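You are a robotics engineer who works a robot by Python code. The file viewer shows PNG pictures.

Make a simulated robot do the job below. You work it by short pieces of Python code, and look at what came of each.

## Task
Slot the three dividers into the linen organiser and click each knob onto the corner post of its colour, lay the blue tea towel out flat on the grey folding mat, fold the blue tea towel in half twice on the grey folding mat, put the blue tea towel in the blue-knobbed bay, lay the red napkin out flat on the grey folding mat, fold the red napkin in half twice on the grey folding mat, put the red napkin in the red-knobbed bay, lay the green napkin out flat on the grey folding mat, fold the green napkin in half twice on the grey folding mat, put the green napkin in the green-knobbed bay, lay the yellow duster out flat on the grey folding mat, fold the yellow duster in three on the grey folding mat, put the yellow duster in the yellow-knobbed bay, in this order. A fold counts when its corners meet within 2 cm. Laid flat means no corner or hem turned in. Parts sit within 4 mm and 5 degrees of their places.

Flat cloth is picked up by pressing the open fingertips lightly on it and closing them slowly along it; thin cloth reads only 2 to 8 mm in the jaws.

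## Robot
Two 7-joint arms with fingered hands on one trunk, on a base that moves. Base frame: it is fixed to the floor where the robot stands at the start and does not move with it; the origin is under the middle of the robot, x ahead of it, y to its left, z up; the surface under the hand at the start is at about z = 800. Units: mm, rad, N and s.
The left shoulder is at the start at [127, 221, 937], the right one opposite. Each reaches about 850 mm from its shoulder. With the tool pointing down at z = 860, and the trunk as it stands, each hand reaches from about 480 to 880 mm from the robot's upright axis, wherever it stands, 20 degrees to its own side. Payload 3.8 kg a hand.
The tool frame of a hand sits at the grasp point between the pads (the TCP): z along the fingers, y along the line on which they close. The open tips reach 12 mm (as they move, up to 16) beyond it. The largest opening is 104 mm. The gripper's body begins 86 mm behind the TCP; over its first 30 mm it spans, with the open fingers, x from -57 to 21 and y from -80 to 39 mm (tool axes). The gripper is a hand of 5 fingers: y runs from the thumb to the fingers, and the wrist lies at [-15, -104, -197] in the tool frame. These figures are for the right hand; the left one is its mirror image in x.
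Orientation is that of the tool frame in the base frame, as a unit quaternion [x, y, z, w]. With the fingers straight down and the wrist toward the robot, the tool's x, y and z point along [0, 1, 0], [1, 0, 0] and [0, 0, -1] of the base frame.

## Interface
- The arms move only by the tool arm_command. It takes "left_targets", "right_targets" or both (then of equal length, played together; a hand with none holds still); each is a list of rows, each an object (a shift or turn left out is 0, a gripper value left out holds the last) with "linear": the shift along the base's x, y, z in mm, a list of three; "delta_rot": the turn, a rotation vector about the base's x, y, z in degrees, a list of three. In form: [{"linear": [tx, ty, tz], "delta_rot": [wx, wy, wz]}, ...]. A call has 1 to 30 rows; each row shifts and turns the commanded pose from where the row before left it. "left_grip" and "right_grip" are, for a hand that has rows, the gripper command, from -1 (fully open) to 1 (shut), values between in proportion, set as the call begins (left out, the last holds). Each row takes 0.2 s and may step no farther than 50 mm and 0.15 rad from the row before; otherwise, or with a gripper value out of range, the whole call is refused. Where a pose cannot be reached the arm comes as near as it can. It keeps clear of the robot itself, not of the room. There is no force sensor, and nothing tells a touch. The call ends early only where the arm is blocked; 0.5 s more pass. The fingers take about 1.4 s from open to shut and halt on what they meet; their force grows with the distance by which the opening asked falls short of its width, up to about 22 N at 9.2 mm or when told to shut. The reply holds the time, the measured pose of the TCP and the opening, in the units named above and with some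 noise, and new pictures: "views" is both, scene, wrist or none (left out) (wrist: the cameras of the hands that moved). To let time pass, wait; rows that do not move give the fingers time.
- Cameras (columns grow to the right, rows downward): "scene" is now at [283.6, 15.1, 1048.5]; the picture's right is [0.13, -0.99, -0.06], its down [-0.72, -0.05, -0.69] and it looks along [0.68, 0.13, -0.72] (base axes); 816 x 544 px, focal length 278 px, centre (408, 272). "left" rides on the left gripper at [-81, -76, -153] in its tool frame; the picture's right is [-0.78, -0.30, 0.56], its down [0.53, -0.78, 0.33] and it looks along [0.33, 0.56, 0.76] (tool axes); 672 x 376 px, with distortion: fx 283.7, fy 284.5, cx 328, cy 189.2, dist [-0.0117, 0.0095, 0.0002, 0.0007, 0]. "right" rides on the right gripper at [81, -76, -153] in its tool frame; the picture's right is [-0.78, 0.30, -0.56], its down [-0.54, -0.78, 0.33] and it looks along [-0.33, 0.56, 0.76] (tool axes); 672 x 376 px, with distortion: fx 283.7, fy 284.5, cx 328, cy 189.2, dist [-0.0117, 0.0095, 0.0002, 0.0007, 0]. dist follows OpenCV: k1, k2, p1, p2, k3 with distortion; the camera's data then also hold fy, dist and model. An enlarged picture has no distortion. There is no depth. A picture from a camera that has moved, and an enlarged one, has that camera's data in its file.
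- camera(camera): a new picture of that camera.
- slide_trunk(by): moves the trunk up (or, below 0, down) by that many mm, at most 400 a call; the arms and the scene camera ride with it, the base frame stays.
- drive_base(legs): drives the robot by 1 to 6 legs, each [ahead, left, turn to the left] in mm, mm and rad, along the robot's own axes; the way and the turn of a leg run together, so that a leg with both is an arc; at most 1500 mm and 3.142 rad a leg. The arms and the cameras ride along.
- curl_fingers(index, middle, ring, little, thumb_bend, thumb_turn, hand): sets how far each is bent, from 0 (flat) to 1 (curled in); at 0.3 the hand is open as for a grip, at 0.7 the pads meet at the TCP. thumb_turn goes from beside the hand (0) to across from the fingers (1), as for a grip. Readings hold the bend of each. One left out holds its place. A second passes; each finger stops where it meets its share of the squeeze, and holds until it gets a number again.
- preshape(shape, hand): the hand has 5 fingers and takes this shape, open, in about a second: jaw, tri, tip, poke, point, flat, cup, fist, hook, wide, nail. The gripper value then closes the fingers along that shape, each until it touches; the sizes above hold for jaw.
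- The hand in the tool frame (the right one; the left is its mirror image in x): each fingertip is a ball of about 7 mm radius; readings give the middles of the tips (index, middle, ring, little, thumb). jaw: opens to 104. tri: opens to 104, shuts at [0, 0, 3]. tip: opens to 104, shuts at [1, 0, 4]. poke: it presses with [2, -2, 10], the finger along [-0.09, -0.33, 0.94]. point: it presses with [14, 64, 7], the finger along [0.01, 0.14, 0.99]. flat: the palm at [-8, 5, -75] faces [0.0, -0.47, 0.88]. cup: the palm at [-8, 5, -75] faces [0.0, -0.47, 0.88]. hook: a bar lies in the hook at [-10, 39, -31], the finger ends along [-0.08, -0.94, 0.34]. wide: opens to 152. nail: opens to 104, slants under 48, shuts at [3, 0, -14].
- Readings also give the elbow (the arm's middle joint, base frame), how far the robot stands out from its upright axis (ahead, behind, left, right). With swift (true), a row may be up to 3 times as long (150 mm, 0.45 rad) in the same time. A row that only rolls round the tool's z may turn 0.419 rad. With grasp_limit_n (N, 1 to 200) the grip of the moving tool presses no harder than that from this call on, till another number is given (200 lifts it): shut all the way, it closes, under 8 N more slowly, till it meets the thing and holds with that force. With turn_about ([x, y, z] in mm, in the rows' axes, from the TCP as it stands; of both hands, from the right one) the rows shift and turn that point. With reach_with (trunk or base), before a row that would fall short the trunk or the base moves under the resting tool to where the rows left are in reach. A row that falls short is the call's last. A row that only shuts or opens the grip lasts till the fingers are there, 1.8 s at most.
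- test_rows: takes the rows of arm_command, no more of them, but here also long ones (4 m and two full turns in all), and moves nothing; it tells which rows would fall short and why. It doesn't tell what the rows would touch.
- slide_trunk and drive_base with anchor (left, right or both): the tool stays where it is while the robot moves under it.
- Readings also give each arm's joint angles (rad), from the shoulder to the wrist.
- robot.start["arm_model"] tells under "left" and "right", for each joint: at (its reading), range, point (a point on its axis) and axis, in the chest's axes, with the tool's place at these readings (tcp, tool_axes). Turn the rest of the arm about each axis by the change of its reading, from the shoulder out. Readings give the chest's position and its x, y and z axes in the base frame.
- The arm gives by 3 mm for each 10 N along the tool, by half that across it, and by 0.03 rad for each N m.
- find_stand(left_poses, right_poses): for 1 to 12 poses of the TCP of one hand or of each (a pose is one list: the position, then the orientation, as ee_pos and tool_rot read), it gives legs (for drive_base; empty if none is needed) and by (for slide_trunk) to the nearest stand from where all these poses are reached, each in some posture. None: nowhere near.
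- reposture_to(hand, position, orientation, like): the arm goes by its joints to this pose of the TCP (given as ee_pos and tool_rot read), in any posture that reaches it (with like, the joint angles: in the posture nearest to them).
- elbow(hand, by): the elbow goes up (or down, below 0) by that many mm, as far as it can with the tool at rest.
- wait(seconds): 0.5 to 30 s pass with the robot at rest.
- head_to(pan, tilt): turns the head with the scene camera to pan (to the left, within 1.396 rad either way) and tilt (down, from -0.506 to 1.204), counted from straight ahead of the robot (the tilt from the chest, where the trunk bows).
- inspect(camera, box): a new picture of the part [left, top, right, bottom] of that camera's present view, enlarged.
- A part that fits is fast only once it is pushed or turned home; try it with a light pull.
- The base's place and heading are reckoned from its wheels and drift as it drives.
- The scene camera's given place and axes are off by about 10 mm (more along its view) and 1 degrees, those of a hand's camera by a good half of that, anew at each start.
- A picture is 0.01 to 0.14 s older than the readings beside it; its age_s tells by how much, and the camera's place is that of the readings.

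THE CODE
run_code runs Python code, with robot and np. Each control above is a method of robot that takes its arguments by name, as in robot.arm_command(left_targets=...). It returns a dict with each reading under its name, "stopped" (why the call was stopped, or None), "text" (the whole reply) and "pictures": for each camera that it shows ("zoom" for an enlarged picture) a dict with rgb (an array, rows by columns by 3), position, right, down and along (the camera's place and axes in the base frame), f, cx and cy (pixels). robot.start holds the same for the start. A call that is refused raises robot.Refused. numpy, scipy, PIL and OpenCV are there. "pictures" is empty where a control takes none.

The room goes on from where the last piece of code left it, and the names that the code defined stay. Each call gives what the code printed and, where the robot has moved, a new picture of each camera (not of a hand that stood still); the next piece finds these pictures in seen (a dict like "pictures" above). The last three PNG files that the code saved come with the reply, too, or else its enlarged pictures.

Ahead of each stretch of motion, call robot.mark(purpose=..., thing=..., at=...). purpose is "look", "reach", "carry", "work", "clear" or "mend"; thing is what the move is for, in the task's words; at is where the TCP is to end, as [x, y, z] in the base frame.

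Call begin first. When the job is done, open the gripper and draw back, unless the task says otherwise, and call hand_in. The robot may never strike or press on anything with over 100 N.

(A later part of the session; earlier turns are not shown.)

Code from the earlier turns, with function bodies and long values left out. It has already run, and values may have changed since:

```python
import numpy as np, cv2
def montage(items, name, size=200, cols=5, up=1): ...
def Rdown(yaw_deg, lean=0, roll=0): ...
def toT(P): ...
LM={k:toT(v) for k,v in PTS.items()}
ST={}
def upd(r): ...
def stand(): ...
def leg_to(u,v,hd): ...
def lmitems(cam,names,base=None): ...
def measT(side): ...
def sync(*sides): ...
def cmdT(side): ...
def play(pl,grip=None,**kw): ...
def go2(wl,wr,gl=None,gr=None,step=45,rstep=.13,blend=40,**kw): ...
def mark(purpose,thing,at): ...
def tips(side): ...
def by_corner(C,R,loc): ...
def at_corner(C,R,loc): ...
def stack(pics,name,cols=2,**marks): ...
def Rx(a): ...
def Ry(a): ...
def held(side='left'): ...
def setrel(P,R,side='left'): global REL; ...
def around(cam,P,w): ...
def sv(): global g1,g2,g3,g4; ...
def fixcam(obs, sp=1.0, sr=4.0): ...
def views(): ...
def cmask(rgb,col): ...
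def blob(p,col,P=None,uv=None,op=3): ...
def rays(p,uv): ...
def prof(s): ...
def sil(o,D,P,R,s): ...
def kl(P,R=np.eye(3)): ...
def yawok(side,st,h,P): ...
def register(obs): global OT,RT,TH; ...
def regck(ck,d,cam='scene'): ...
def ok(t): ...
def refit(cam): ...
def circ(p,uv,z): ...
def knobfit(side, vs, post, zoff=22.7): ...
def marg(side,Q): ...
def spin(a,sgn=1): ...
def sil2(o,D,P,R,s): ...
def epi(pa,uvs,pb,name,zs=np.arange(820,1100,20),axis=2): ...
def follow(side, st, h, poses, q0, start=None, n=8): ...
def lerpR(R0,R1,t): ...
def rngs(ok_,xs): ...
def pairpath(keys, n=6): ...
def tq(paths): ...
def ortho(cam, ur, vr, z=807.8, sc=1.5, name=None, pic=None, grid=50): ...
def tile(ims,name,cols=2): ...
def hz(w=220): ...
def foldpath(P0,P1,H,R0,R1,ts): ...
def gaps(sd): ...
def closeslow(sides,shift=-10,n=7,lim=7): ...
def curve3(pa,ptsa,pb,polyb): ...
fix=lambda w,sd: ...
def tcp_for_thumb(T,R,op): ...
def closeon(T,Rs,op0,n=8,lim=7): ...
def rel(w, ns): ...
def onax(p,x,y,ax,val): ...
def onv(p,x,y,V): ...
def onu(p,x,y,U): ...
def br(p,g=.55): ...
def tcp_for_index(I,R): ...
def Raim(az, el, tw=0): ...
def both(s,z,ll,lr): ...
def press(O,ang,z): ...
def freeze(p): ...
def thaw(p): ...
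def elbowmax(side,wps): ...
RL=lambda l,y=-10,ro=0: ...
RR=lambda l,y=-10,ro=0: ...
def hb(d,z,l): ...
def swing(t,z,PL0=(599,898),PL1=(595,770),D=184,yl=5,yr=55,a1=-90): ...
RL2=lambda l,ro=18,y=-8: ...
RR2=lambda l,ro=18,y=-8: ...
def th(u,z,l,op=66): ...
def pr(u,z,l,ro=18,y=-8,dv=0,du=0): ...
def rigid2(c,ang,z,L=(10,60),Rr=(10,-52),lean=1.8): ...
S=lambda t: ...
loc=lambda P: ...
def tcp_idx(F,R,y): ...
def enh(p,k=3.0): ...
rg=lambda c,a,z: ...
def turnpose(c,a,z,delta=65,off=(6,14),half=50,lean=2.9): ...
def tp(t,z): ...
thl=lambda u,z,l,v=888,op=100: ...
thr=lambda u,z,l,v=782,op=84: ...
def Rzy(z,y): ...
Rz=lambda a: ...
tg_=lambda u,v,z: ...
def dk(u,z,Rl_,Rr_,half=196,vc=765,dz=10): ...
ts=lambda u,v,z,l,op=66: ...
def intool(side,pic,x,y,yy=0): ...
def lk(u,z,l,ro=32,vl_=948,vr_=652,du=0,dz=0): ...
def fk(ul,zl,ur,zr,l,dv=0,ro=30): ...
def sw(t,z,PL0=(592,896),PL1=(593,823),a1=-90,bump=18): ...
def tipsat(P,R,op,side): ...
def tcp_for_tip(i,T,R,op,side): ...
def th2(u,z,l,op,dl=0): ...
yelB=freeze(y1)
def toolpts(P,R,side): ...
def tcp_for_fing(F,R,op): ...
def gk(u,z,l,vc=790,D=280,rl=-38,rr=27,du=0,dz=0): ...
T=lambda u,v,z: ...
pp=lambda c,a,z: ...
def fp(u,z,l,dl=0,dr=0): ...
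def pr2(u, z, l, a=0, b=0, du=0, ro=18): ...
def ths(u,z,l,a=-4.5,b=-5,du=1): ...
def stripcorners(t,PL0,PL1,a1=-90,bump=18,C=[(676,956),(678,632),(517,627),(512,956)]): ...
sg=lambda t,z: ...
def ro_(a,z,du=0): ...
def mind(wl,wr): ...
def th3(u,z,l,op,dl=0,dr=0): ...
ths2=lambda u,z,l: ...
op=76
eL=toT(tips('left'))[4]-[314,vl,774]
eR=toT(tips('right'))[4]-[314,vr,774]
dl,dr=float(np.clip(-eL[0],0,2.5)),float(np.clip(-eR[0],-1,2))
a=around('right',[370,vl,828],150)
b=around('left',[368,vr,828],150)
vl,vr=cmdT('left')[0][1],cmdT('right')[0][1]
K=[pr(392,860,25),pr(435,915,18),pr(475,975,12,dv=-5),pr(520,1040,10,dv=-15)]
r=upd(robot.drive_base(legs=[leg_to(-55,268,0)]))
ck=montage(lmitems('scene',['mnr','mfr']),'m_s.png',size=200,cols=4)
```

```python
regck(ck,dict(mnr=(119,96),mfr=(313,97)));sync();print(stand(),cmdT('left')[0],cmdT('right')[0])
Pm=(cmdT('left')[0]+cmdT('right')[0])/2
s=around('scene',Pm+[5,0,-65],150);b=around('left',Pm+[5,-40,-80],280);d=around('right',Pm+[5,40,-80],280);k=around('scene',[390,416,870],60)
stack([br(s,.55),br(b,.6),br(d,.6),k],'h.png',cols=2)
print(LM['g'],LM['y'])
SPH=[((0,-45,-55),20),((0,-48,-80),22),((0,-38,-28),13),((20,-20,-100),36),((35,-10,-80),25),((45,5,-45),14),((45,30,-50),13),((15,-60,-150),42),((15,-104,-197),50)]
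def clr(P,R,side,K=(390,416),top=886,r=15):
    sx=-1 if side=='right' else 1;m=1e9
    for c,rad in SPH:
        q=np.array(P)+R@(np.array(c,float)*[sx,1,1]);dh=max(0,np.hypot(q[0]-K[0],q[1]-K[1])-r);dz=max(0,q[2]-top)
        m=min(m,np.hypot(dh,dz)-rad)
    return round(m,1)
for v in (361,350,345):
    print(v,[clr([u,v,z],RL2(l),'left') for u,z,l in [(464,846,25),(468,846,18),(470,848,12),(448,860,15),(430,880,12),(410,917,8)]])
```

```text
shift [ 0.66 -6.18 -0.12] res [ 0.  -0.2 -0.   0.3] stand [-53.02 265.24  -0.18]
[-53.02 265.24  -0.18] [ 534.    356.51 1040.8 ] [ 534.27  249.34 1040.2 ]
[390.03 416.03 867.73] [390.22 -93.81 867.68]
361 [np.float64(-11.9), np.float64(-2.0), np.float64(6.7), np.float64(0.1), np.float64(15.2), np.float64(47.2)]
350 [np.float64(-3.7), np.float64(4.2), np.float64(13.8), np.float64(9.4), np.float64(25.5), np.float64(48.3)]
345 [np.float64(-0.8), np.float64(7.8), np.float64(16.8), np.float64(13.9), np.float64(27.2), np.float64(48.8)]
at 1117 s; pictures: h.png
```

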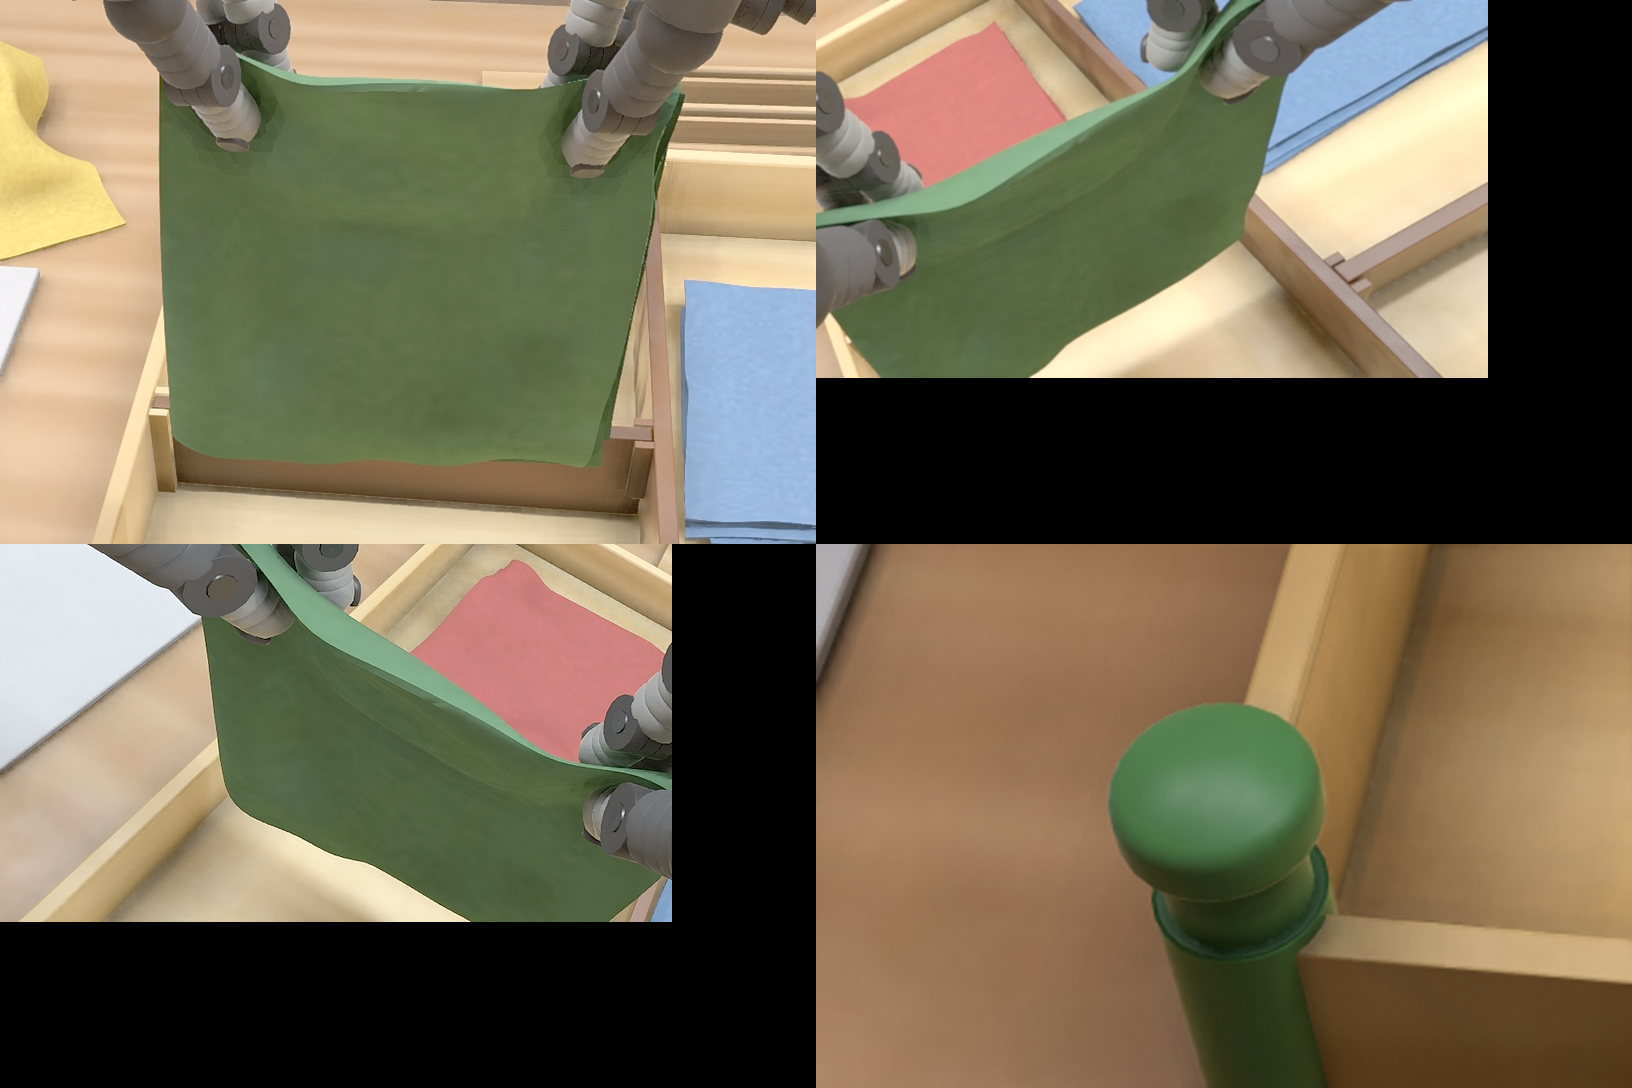

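```python
vl,vr=349.0,241.8
def pg(u,z,l,k=1.0): return (np.array([u,vl,z],float),Rdown(-8+3*k,l,-18+4*k)),(np.array([u,vr,z],float),Rdown(8+3*k,l,18+4*k))
K=[pg(565,1000,10,.3),pg(582,962,11,.6),pg(581,940,12),pg(568,924,12),pg(546,901,13),pg(518,877,13)]
K2=[pg(492,858,13),pg(474,848,13)]
Rel=[pg(473,849,13),pg(470,851,13),pg(464,856,12),pg(455,863,11),pg(444,873,10),pg(433,887,9),pg(424,905,8),pg(418,928,7),pg(415,955,6)]
print([clr(*k[0],'left') for k in K+K2+Rel])
print([round(np.linalg.norm(toolpts(*k[0],'left')['cam']-toolpts(*k[1],'right')['cam'])) for k in K+K2])
print(tq({'left':[k[0] for k in K+K2+Rel],'right':[k[1] for k in K+K2+Rel]}))
r=go2([k[0] for k in K],[k[1] for k in K],step=16,blend=15)
print(gaps('left'),gaps('right'),measT('left')[0],measT('right')[0])
sA=around('scene',[520,300,850],200);bA=around('left',[550,240,820],260);dA=around('right',[550,360,820],260)
stack([br(sA,.7),br(bA,.7),br(dA,.7)],'h.png',cols=2)
```

```text
[np.float64(173.3), np.float64(158.1), np.float64(142.7), np.float64(123.5), np.float64(93.0), np.float64(60.3), np.float64(34.5), np.float64(20.1), np.float64(20.4), np.float64(20.7), np.float64(20.1), np.float64(21.1), np.float64(26.6), np.float64(34.0), np.float64(44.3), np.float64(64.0), np.float64(88.9)]
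[78, 78, 79, 79, 79, 79, 79, 79]
every row is in reach
[16.6 16.9] [16.9 17.2] [516.13 346.96 877.6 ] [517.18 243.7  876.3 ]
at 1120 s; pictures: scene, right, left, h.png
```

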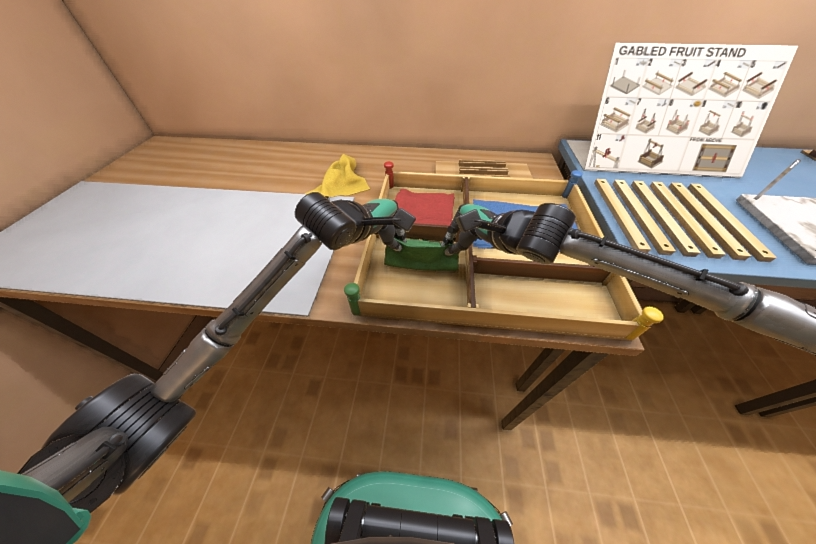

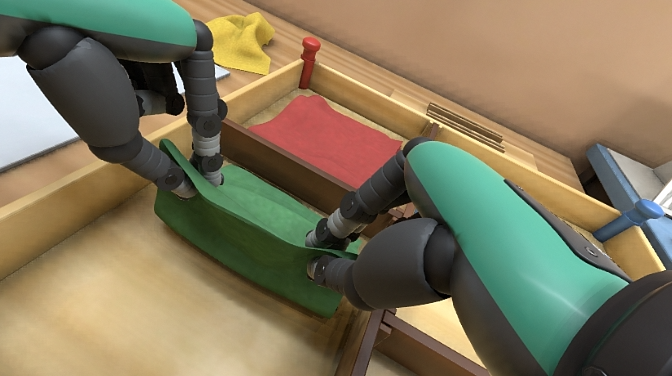

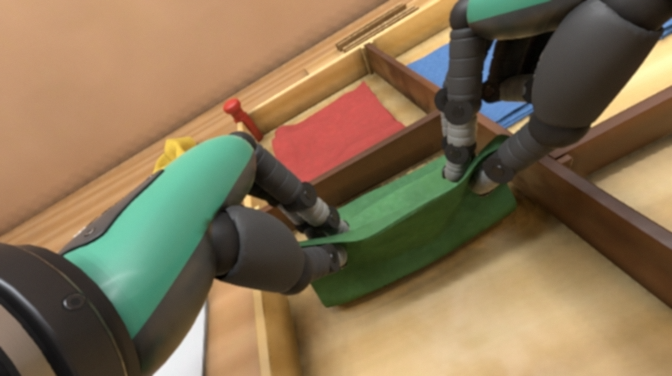

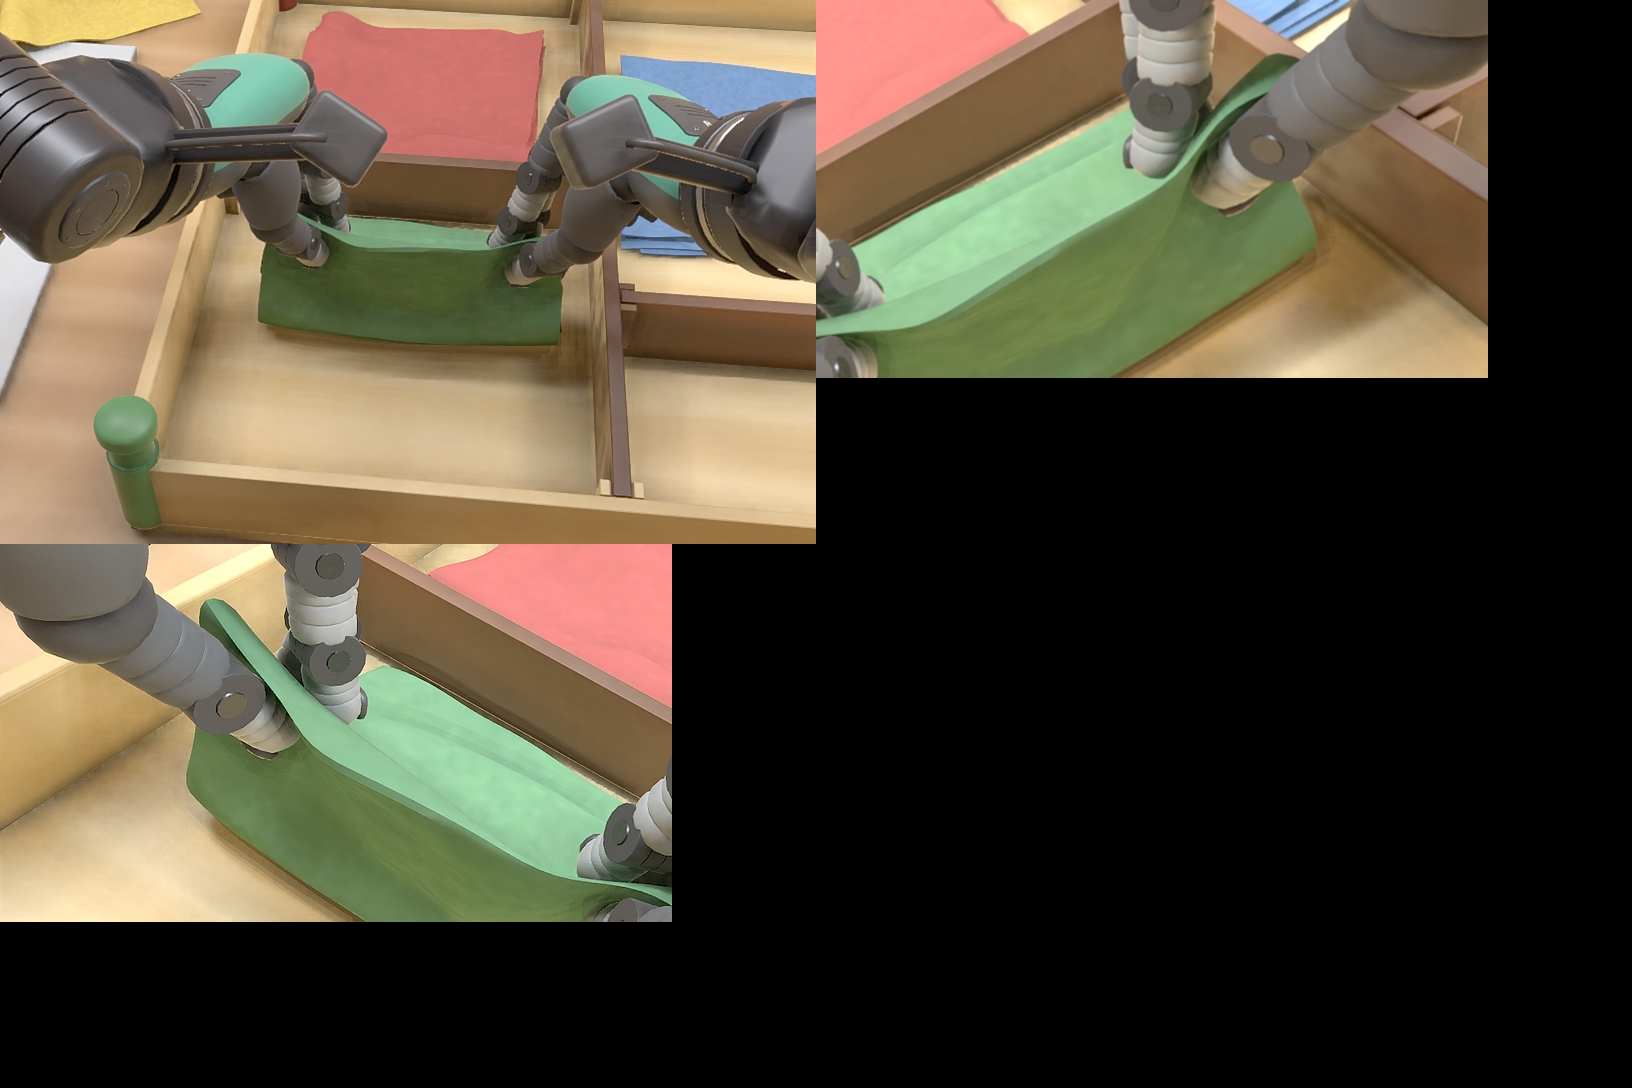

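```python
K2=[pg(491,858,13),pg(471,848,13)]
r=go2([k[0] for k in K2],[k[1] for k in K2],step=12,blend=15)
print(gaps('left'),gaps('right'),measT('left')[0],measT('right')[0],clr(*measT('left'),'left'))
sA=around('scene',[490,320,850],200);bA=around('left',[550,240,820],260);dA=around('right',[500,370,830],400)
stack([br(sA,.7),br(bA,.7),br(dA,.7)],'h.png',cols=2)
```

```text
[16.6 16.9] [16.9 17.2] [470.37 349.26 849.3 ] [470.01 243.15 848.9 ] 19.5
at 1122 s; pictures: scene, right, left, h.png
```

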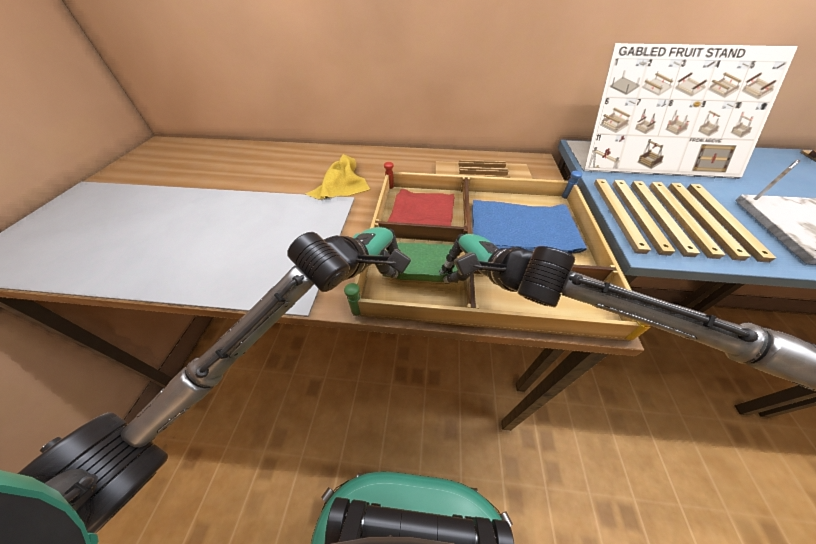

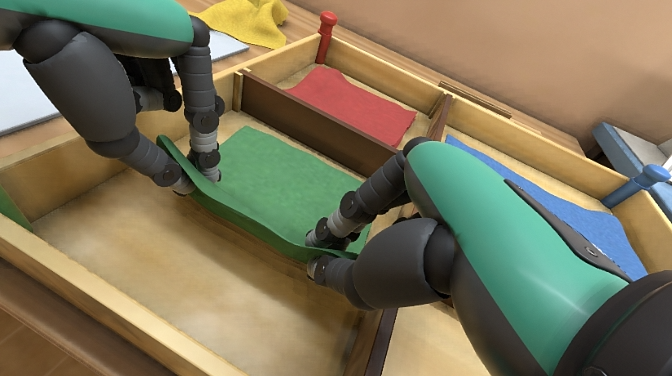

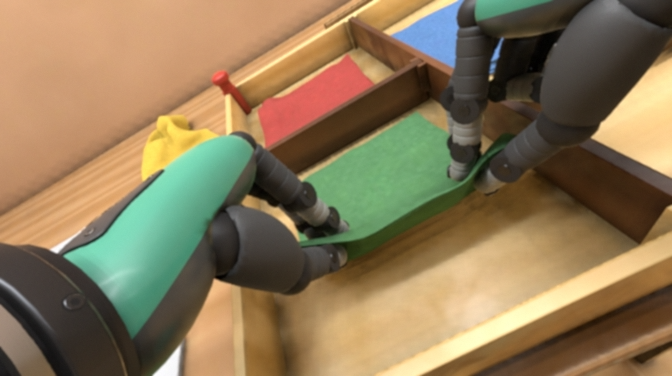

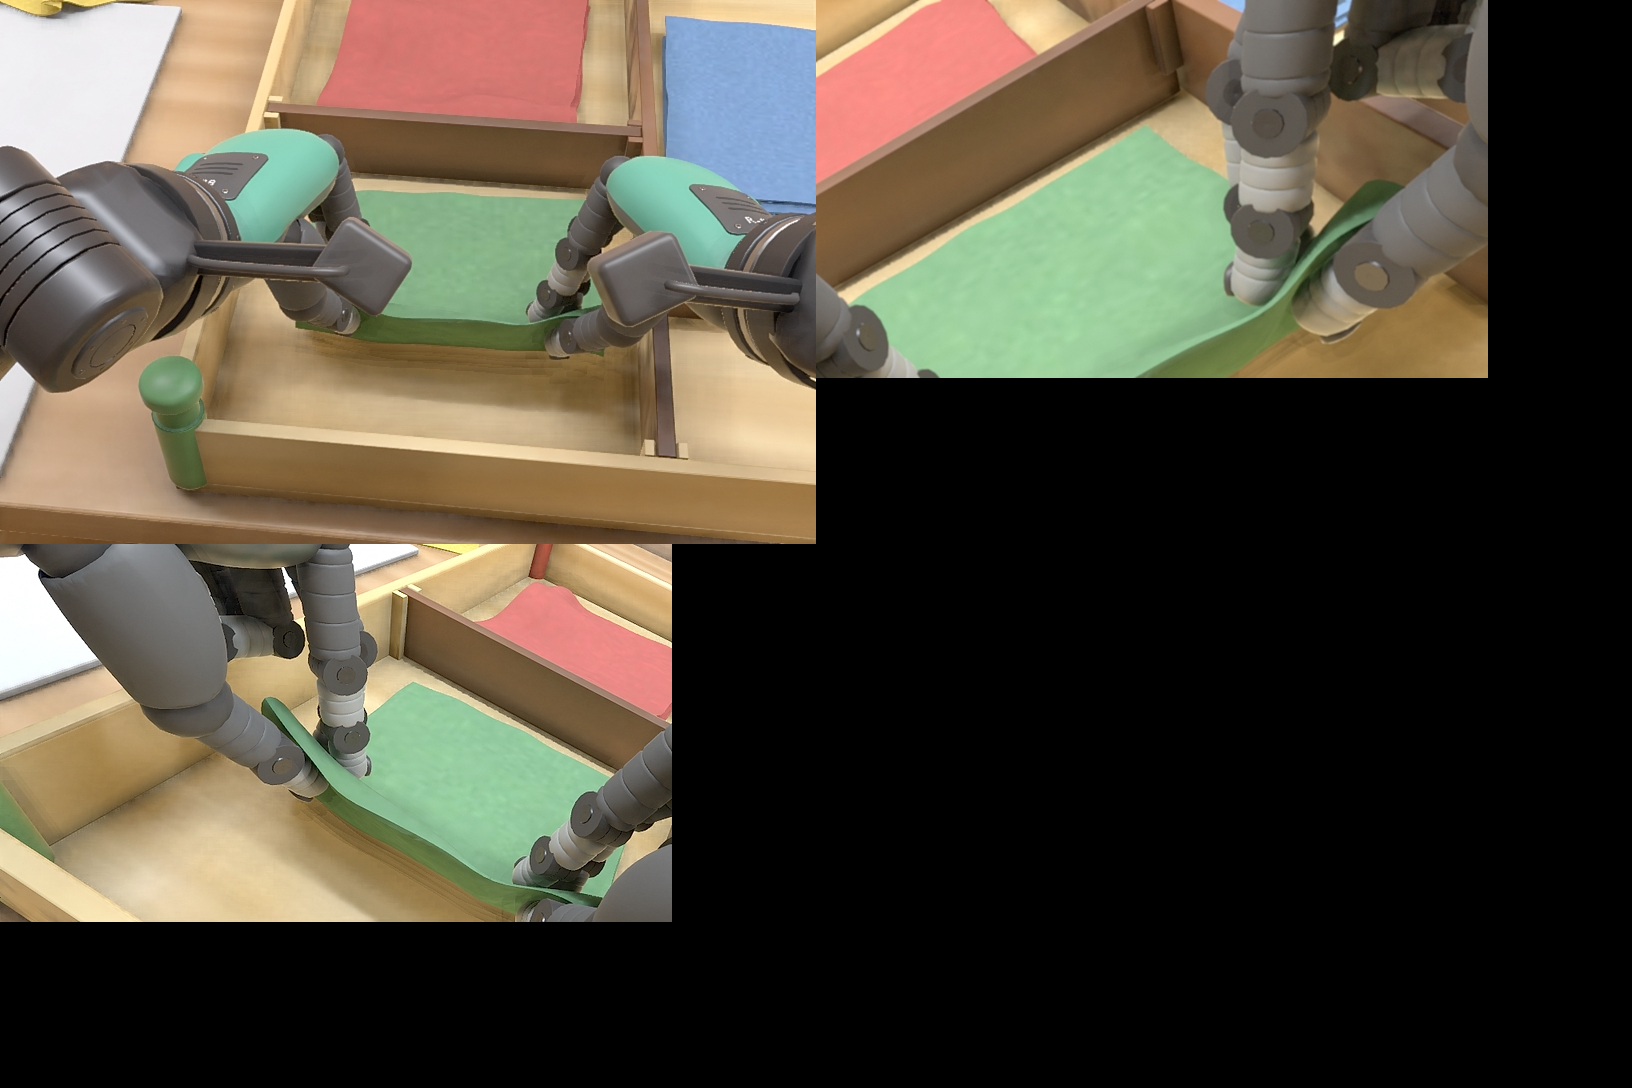

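```python
mark('clear','green napkin',[412,296,955])
Rel=[pg(470,849,13),pg(467,851,13),pg(461,855,12),pg(452,862,11),pg(441,872,10),pg(430,886,9),pg(421,904,8),pg(415,928,7),pg(415,955,6)]
print([clr(*k[0],'left') for k in Rel])
r=play({'left':[k[0] for k in Rel],'right':[k[1] for k in Rel]},{'left':42,'right':42},grasp_limit_n=200)
sA=around('scene',[505,300,820],170);bA=around('left',[520,280,820],300);dA=around('right',[520,320,820],300)
stack([br(sA,.8),br(bA,.8),br(dA,.8)],'h.png',cols=2)
```

```text
[np.float64(19.4), np.float64(19.4), np.float64(18.7), np.float64(20.1), np.float64(25.9), np.float64(31.6), np.float64(42.2), np.float64(63.3), np.float64(88.9)]
at 1125 s; pictures: scene, right, left, h.png
```

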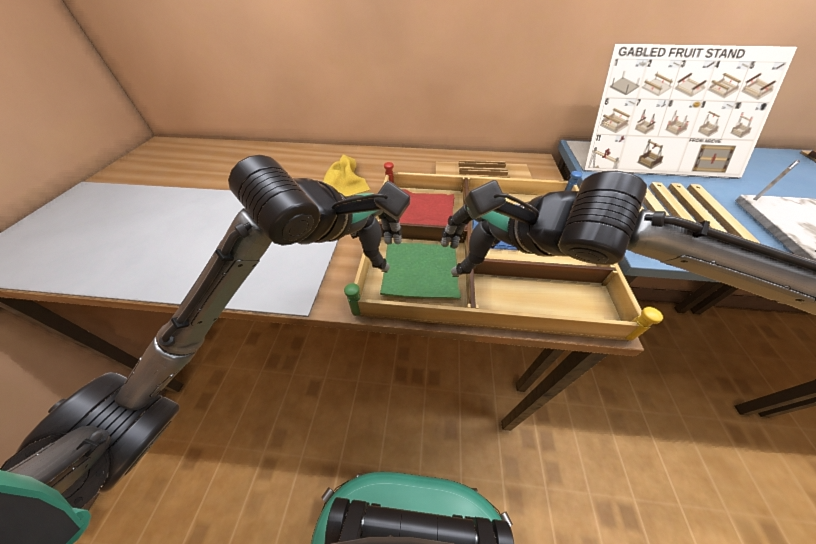

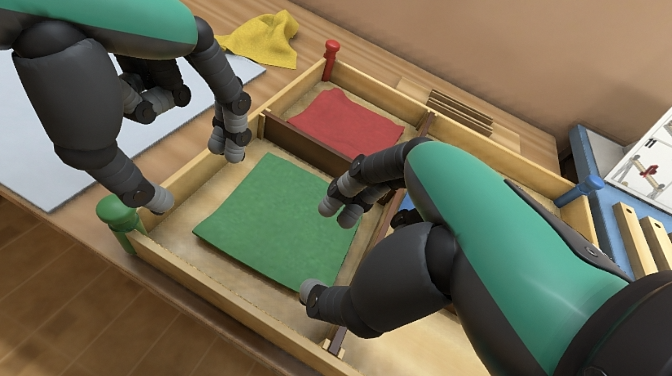

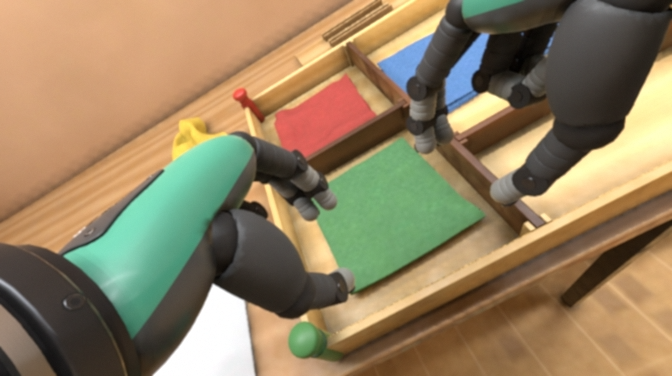

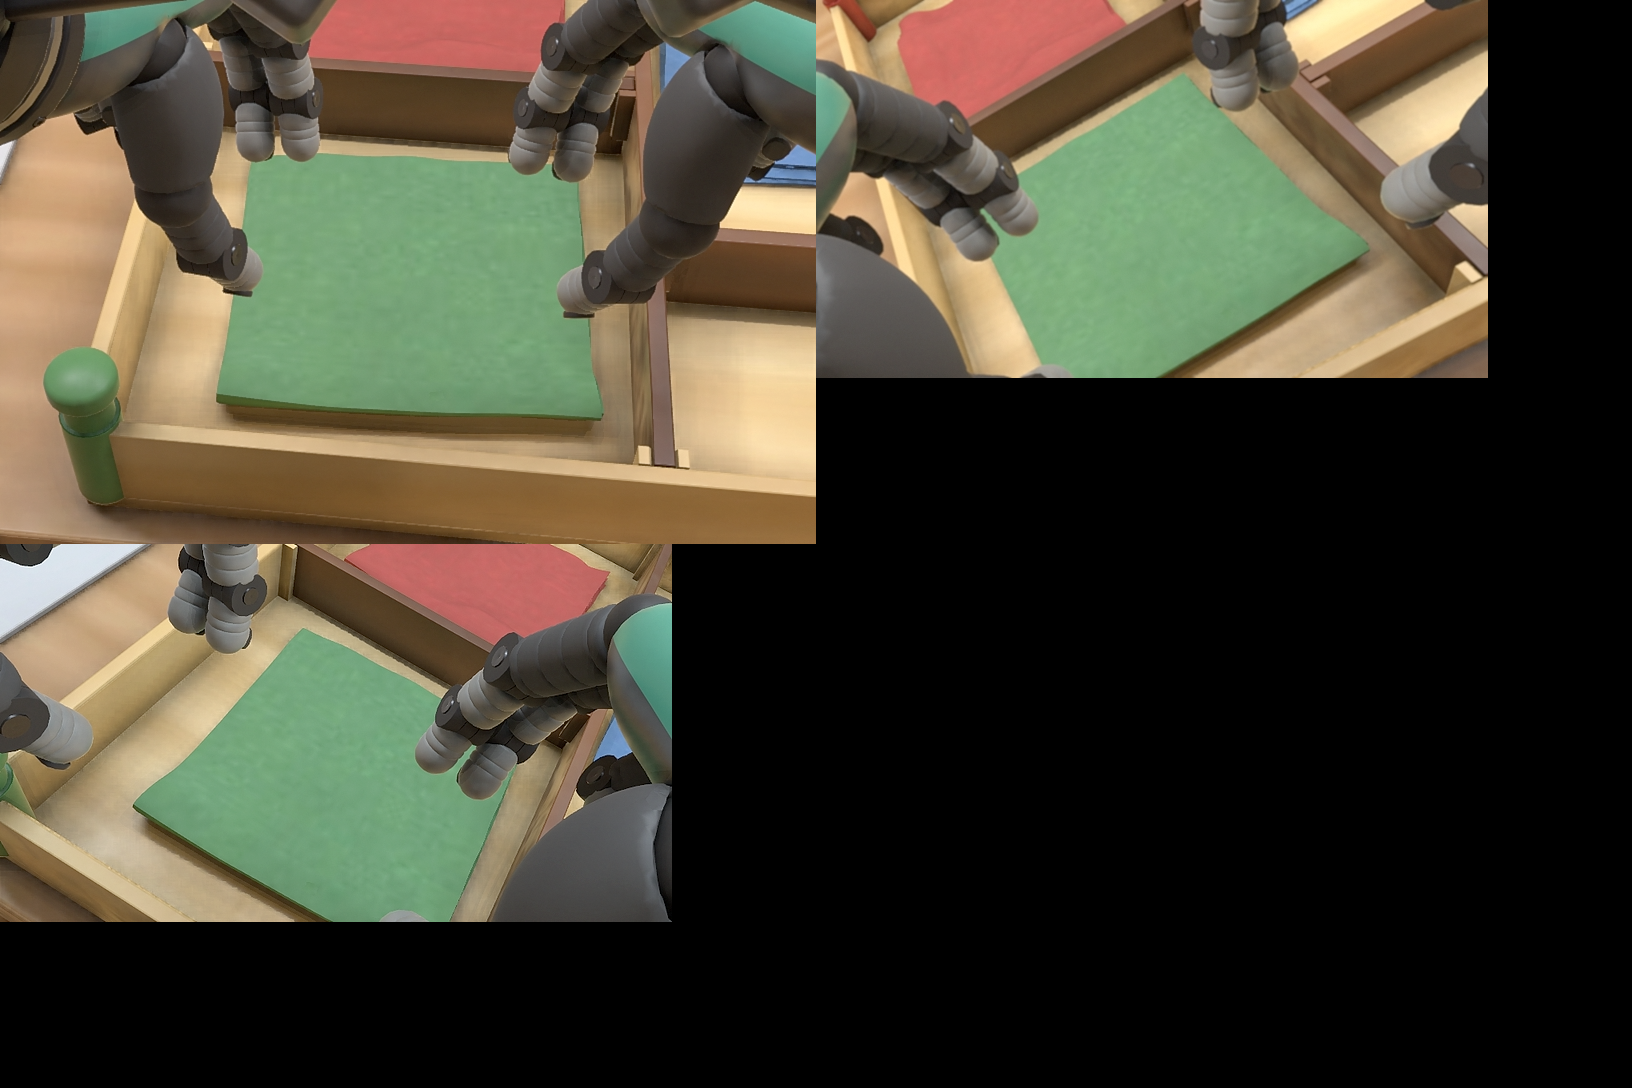

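```python
mark('clear','green napkin',[455,85,1010])
wl=[([460,460,1010],Rdown(-15,12,-10))];wr=[([455,85,1010],Rdown(45,8,5))]
print(tq({'left':wl,'right':wr}))
r=go2(wl,wr,step=30)
sA=around('scene',[585,224,815],45);dA=around('right',[585,224,815],56);sB=around('scene',[505,300,820],140);lA=around('left',[585,378,815],60)
stack([br(sA,.7),br(dA,.7),sB,br(lA,.7)],'h.png',cols=2)
```

```text
every row is in reach
at 1127 s; pictures: scene, right, left, h.png
```

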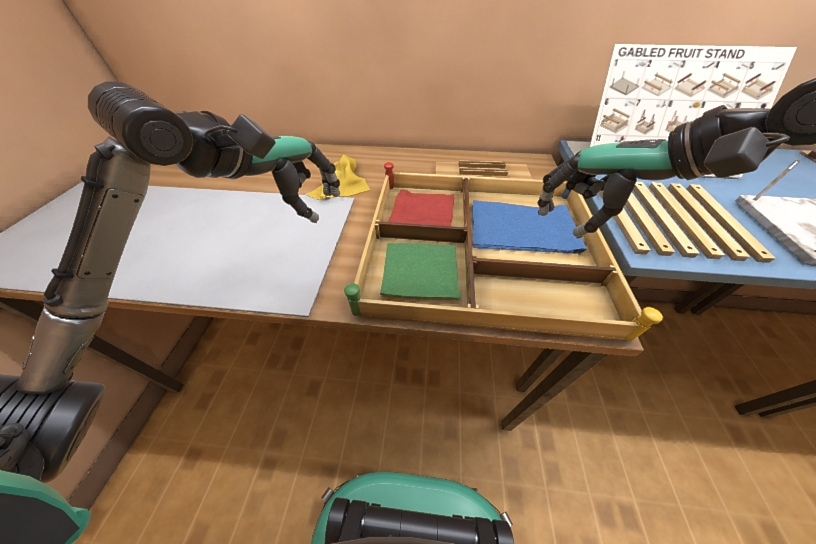

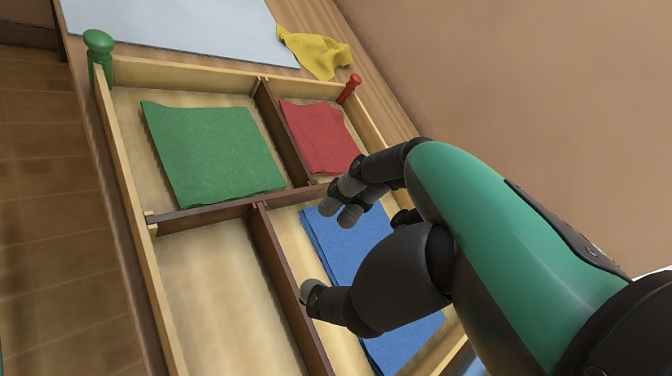

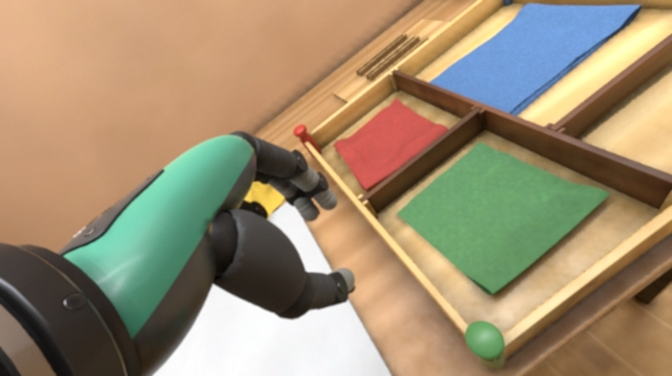

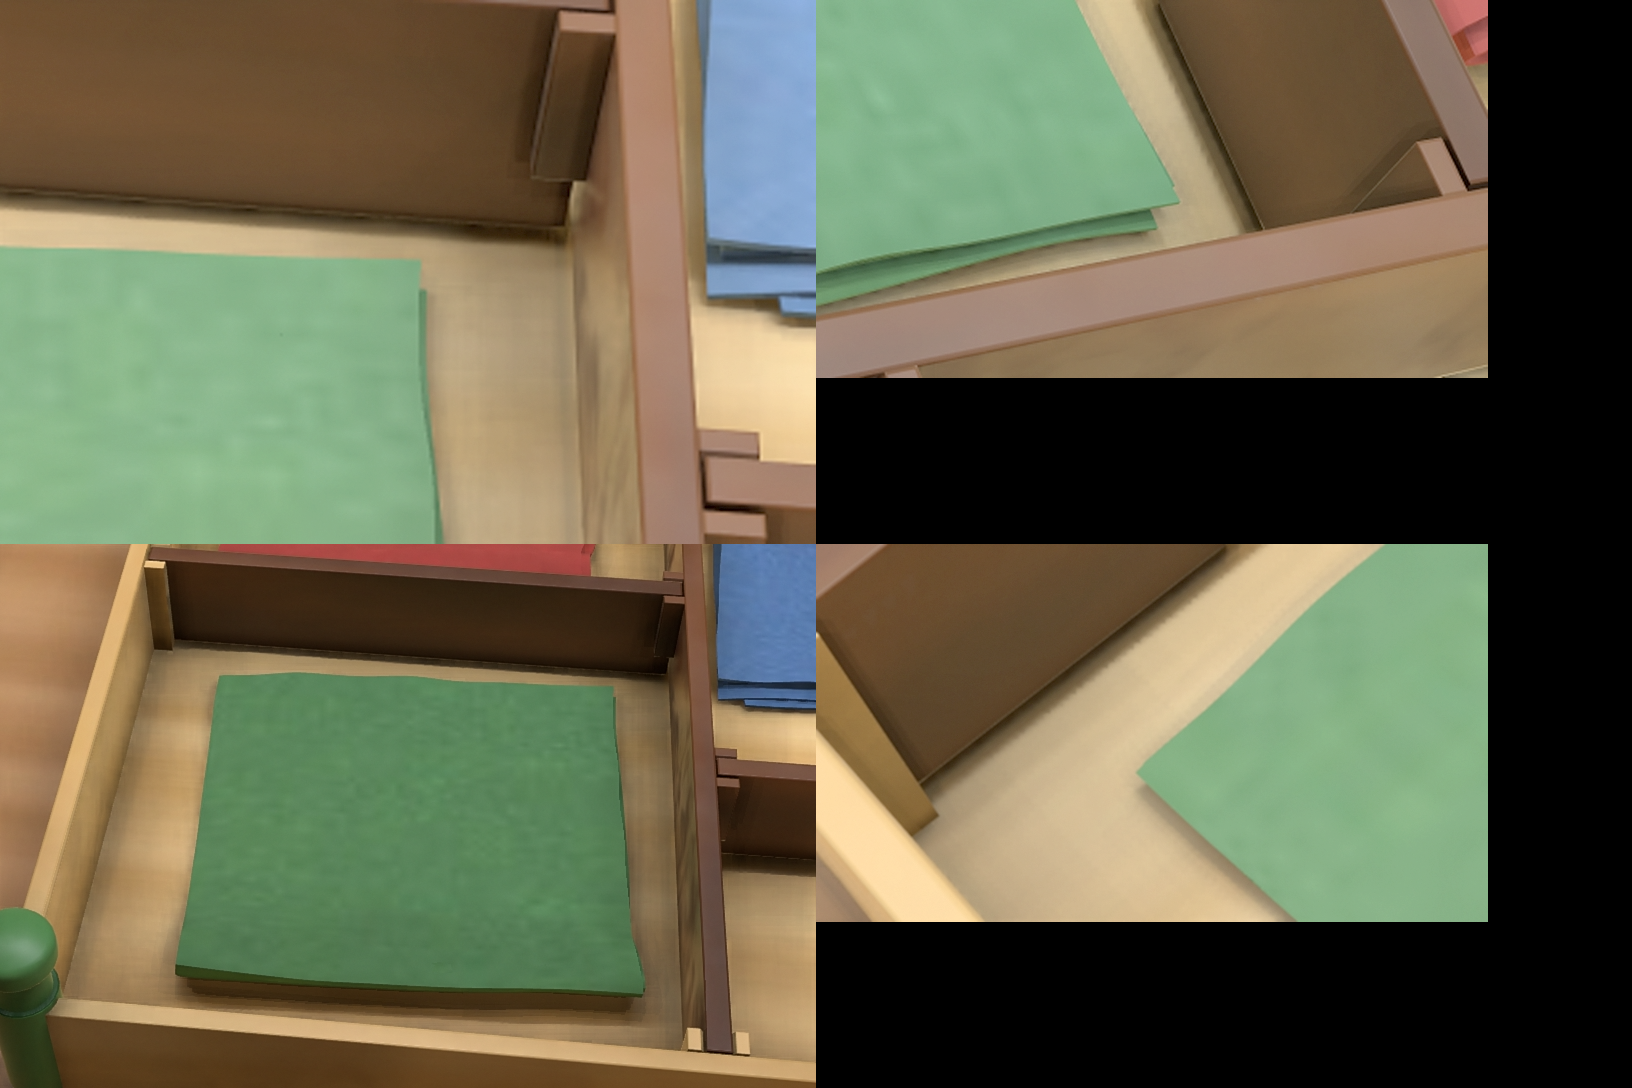

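```python
yelC=freeze(around('right',[850,570,825],110))
mark('reach','yellow duster',[665,805,1010])
r=upd(robot.drive_base(legs=[leg_to(155,620,0)]));print(r['stopped']);sync();print(stand())
ck=montage(lmitems('scene',['mnr','mfr','mnl','mfl']),'m_s.png',size=200,cols=4)
```

```text
None
[158.94 625.87  -0.23]
at 1130 s; pictures: scene, right, left, m_s.png
```

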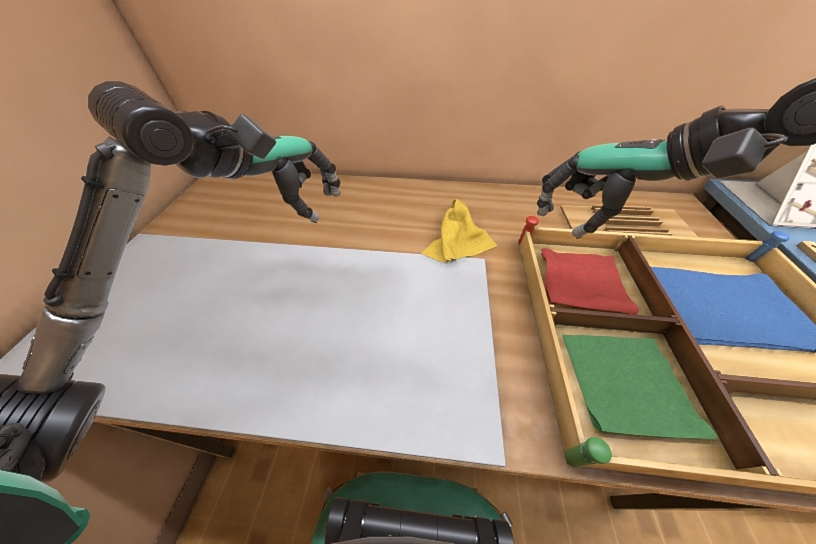

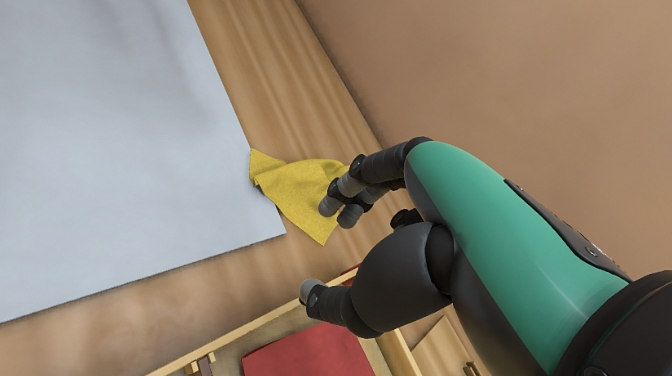

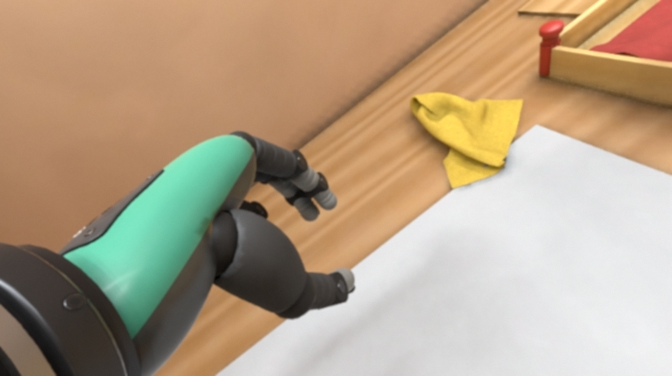

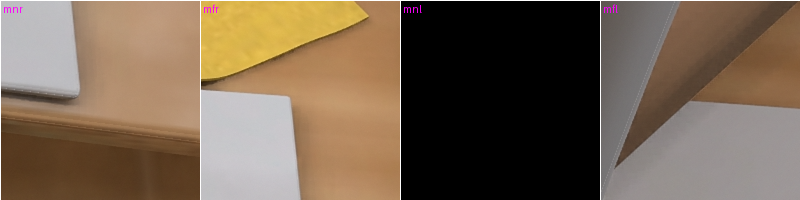

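```python
regck(ck,dict(mnr=(79,93),mfr=(290,96),mfl=(690,100)));sync();print(stand())
Y=[840,570,820]
ys=around('scene',Y,110);yl=around('left',Y,200);yr=around('right',Y,200);yb=thaw(yelB);yc=thaw(yelC)
stack([ys,yl,yr,yc,yb],'h.png',cols=2)
```

```text
shift [2.53 3.91 1.1 ] res [ 0.6 -0.  -0.7  0.4  0.2 -0.2] stand [158.04 621.88  -0.3 ]
[158.04 621.88  -0.3 ]
at 1130 s; pictures: h.png
```

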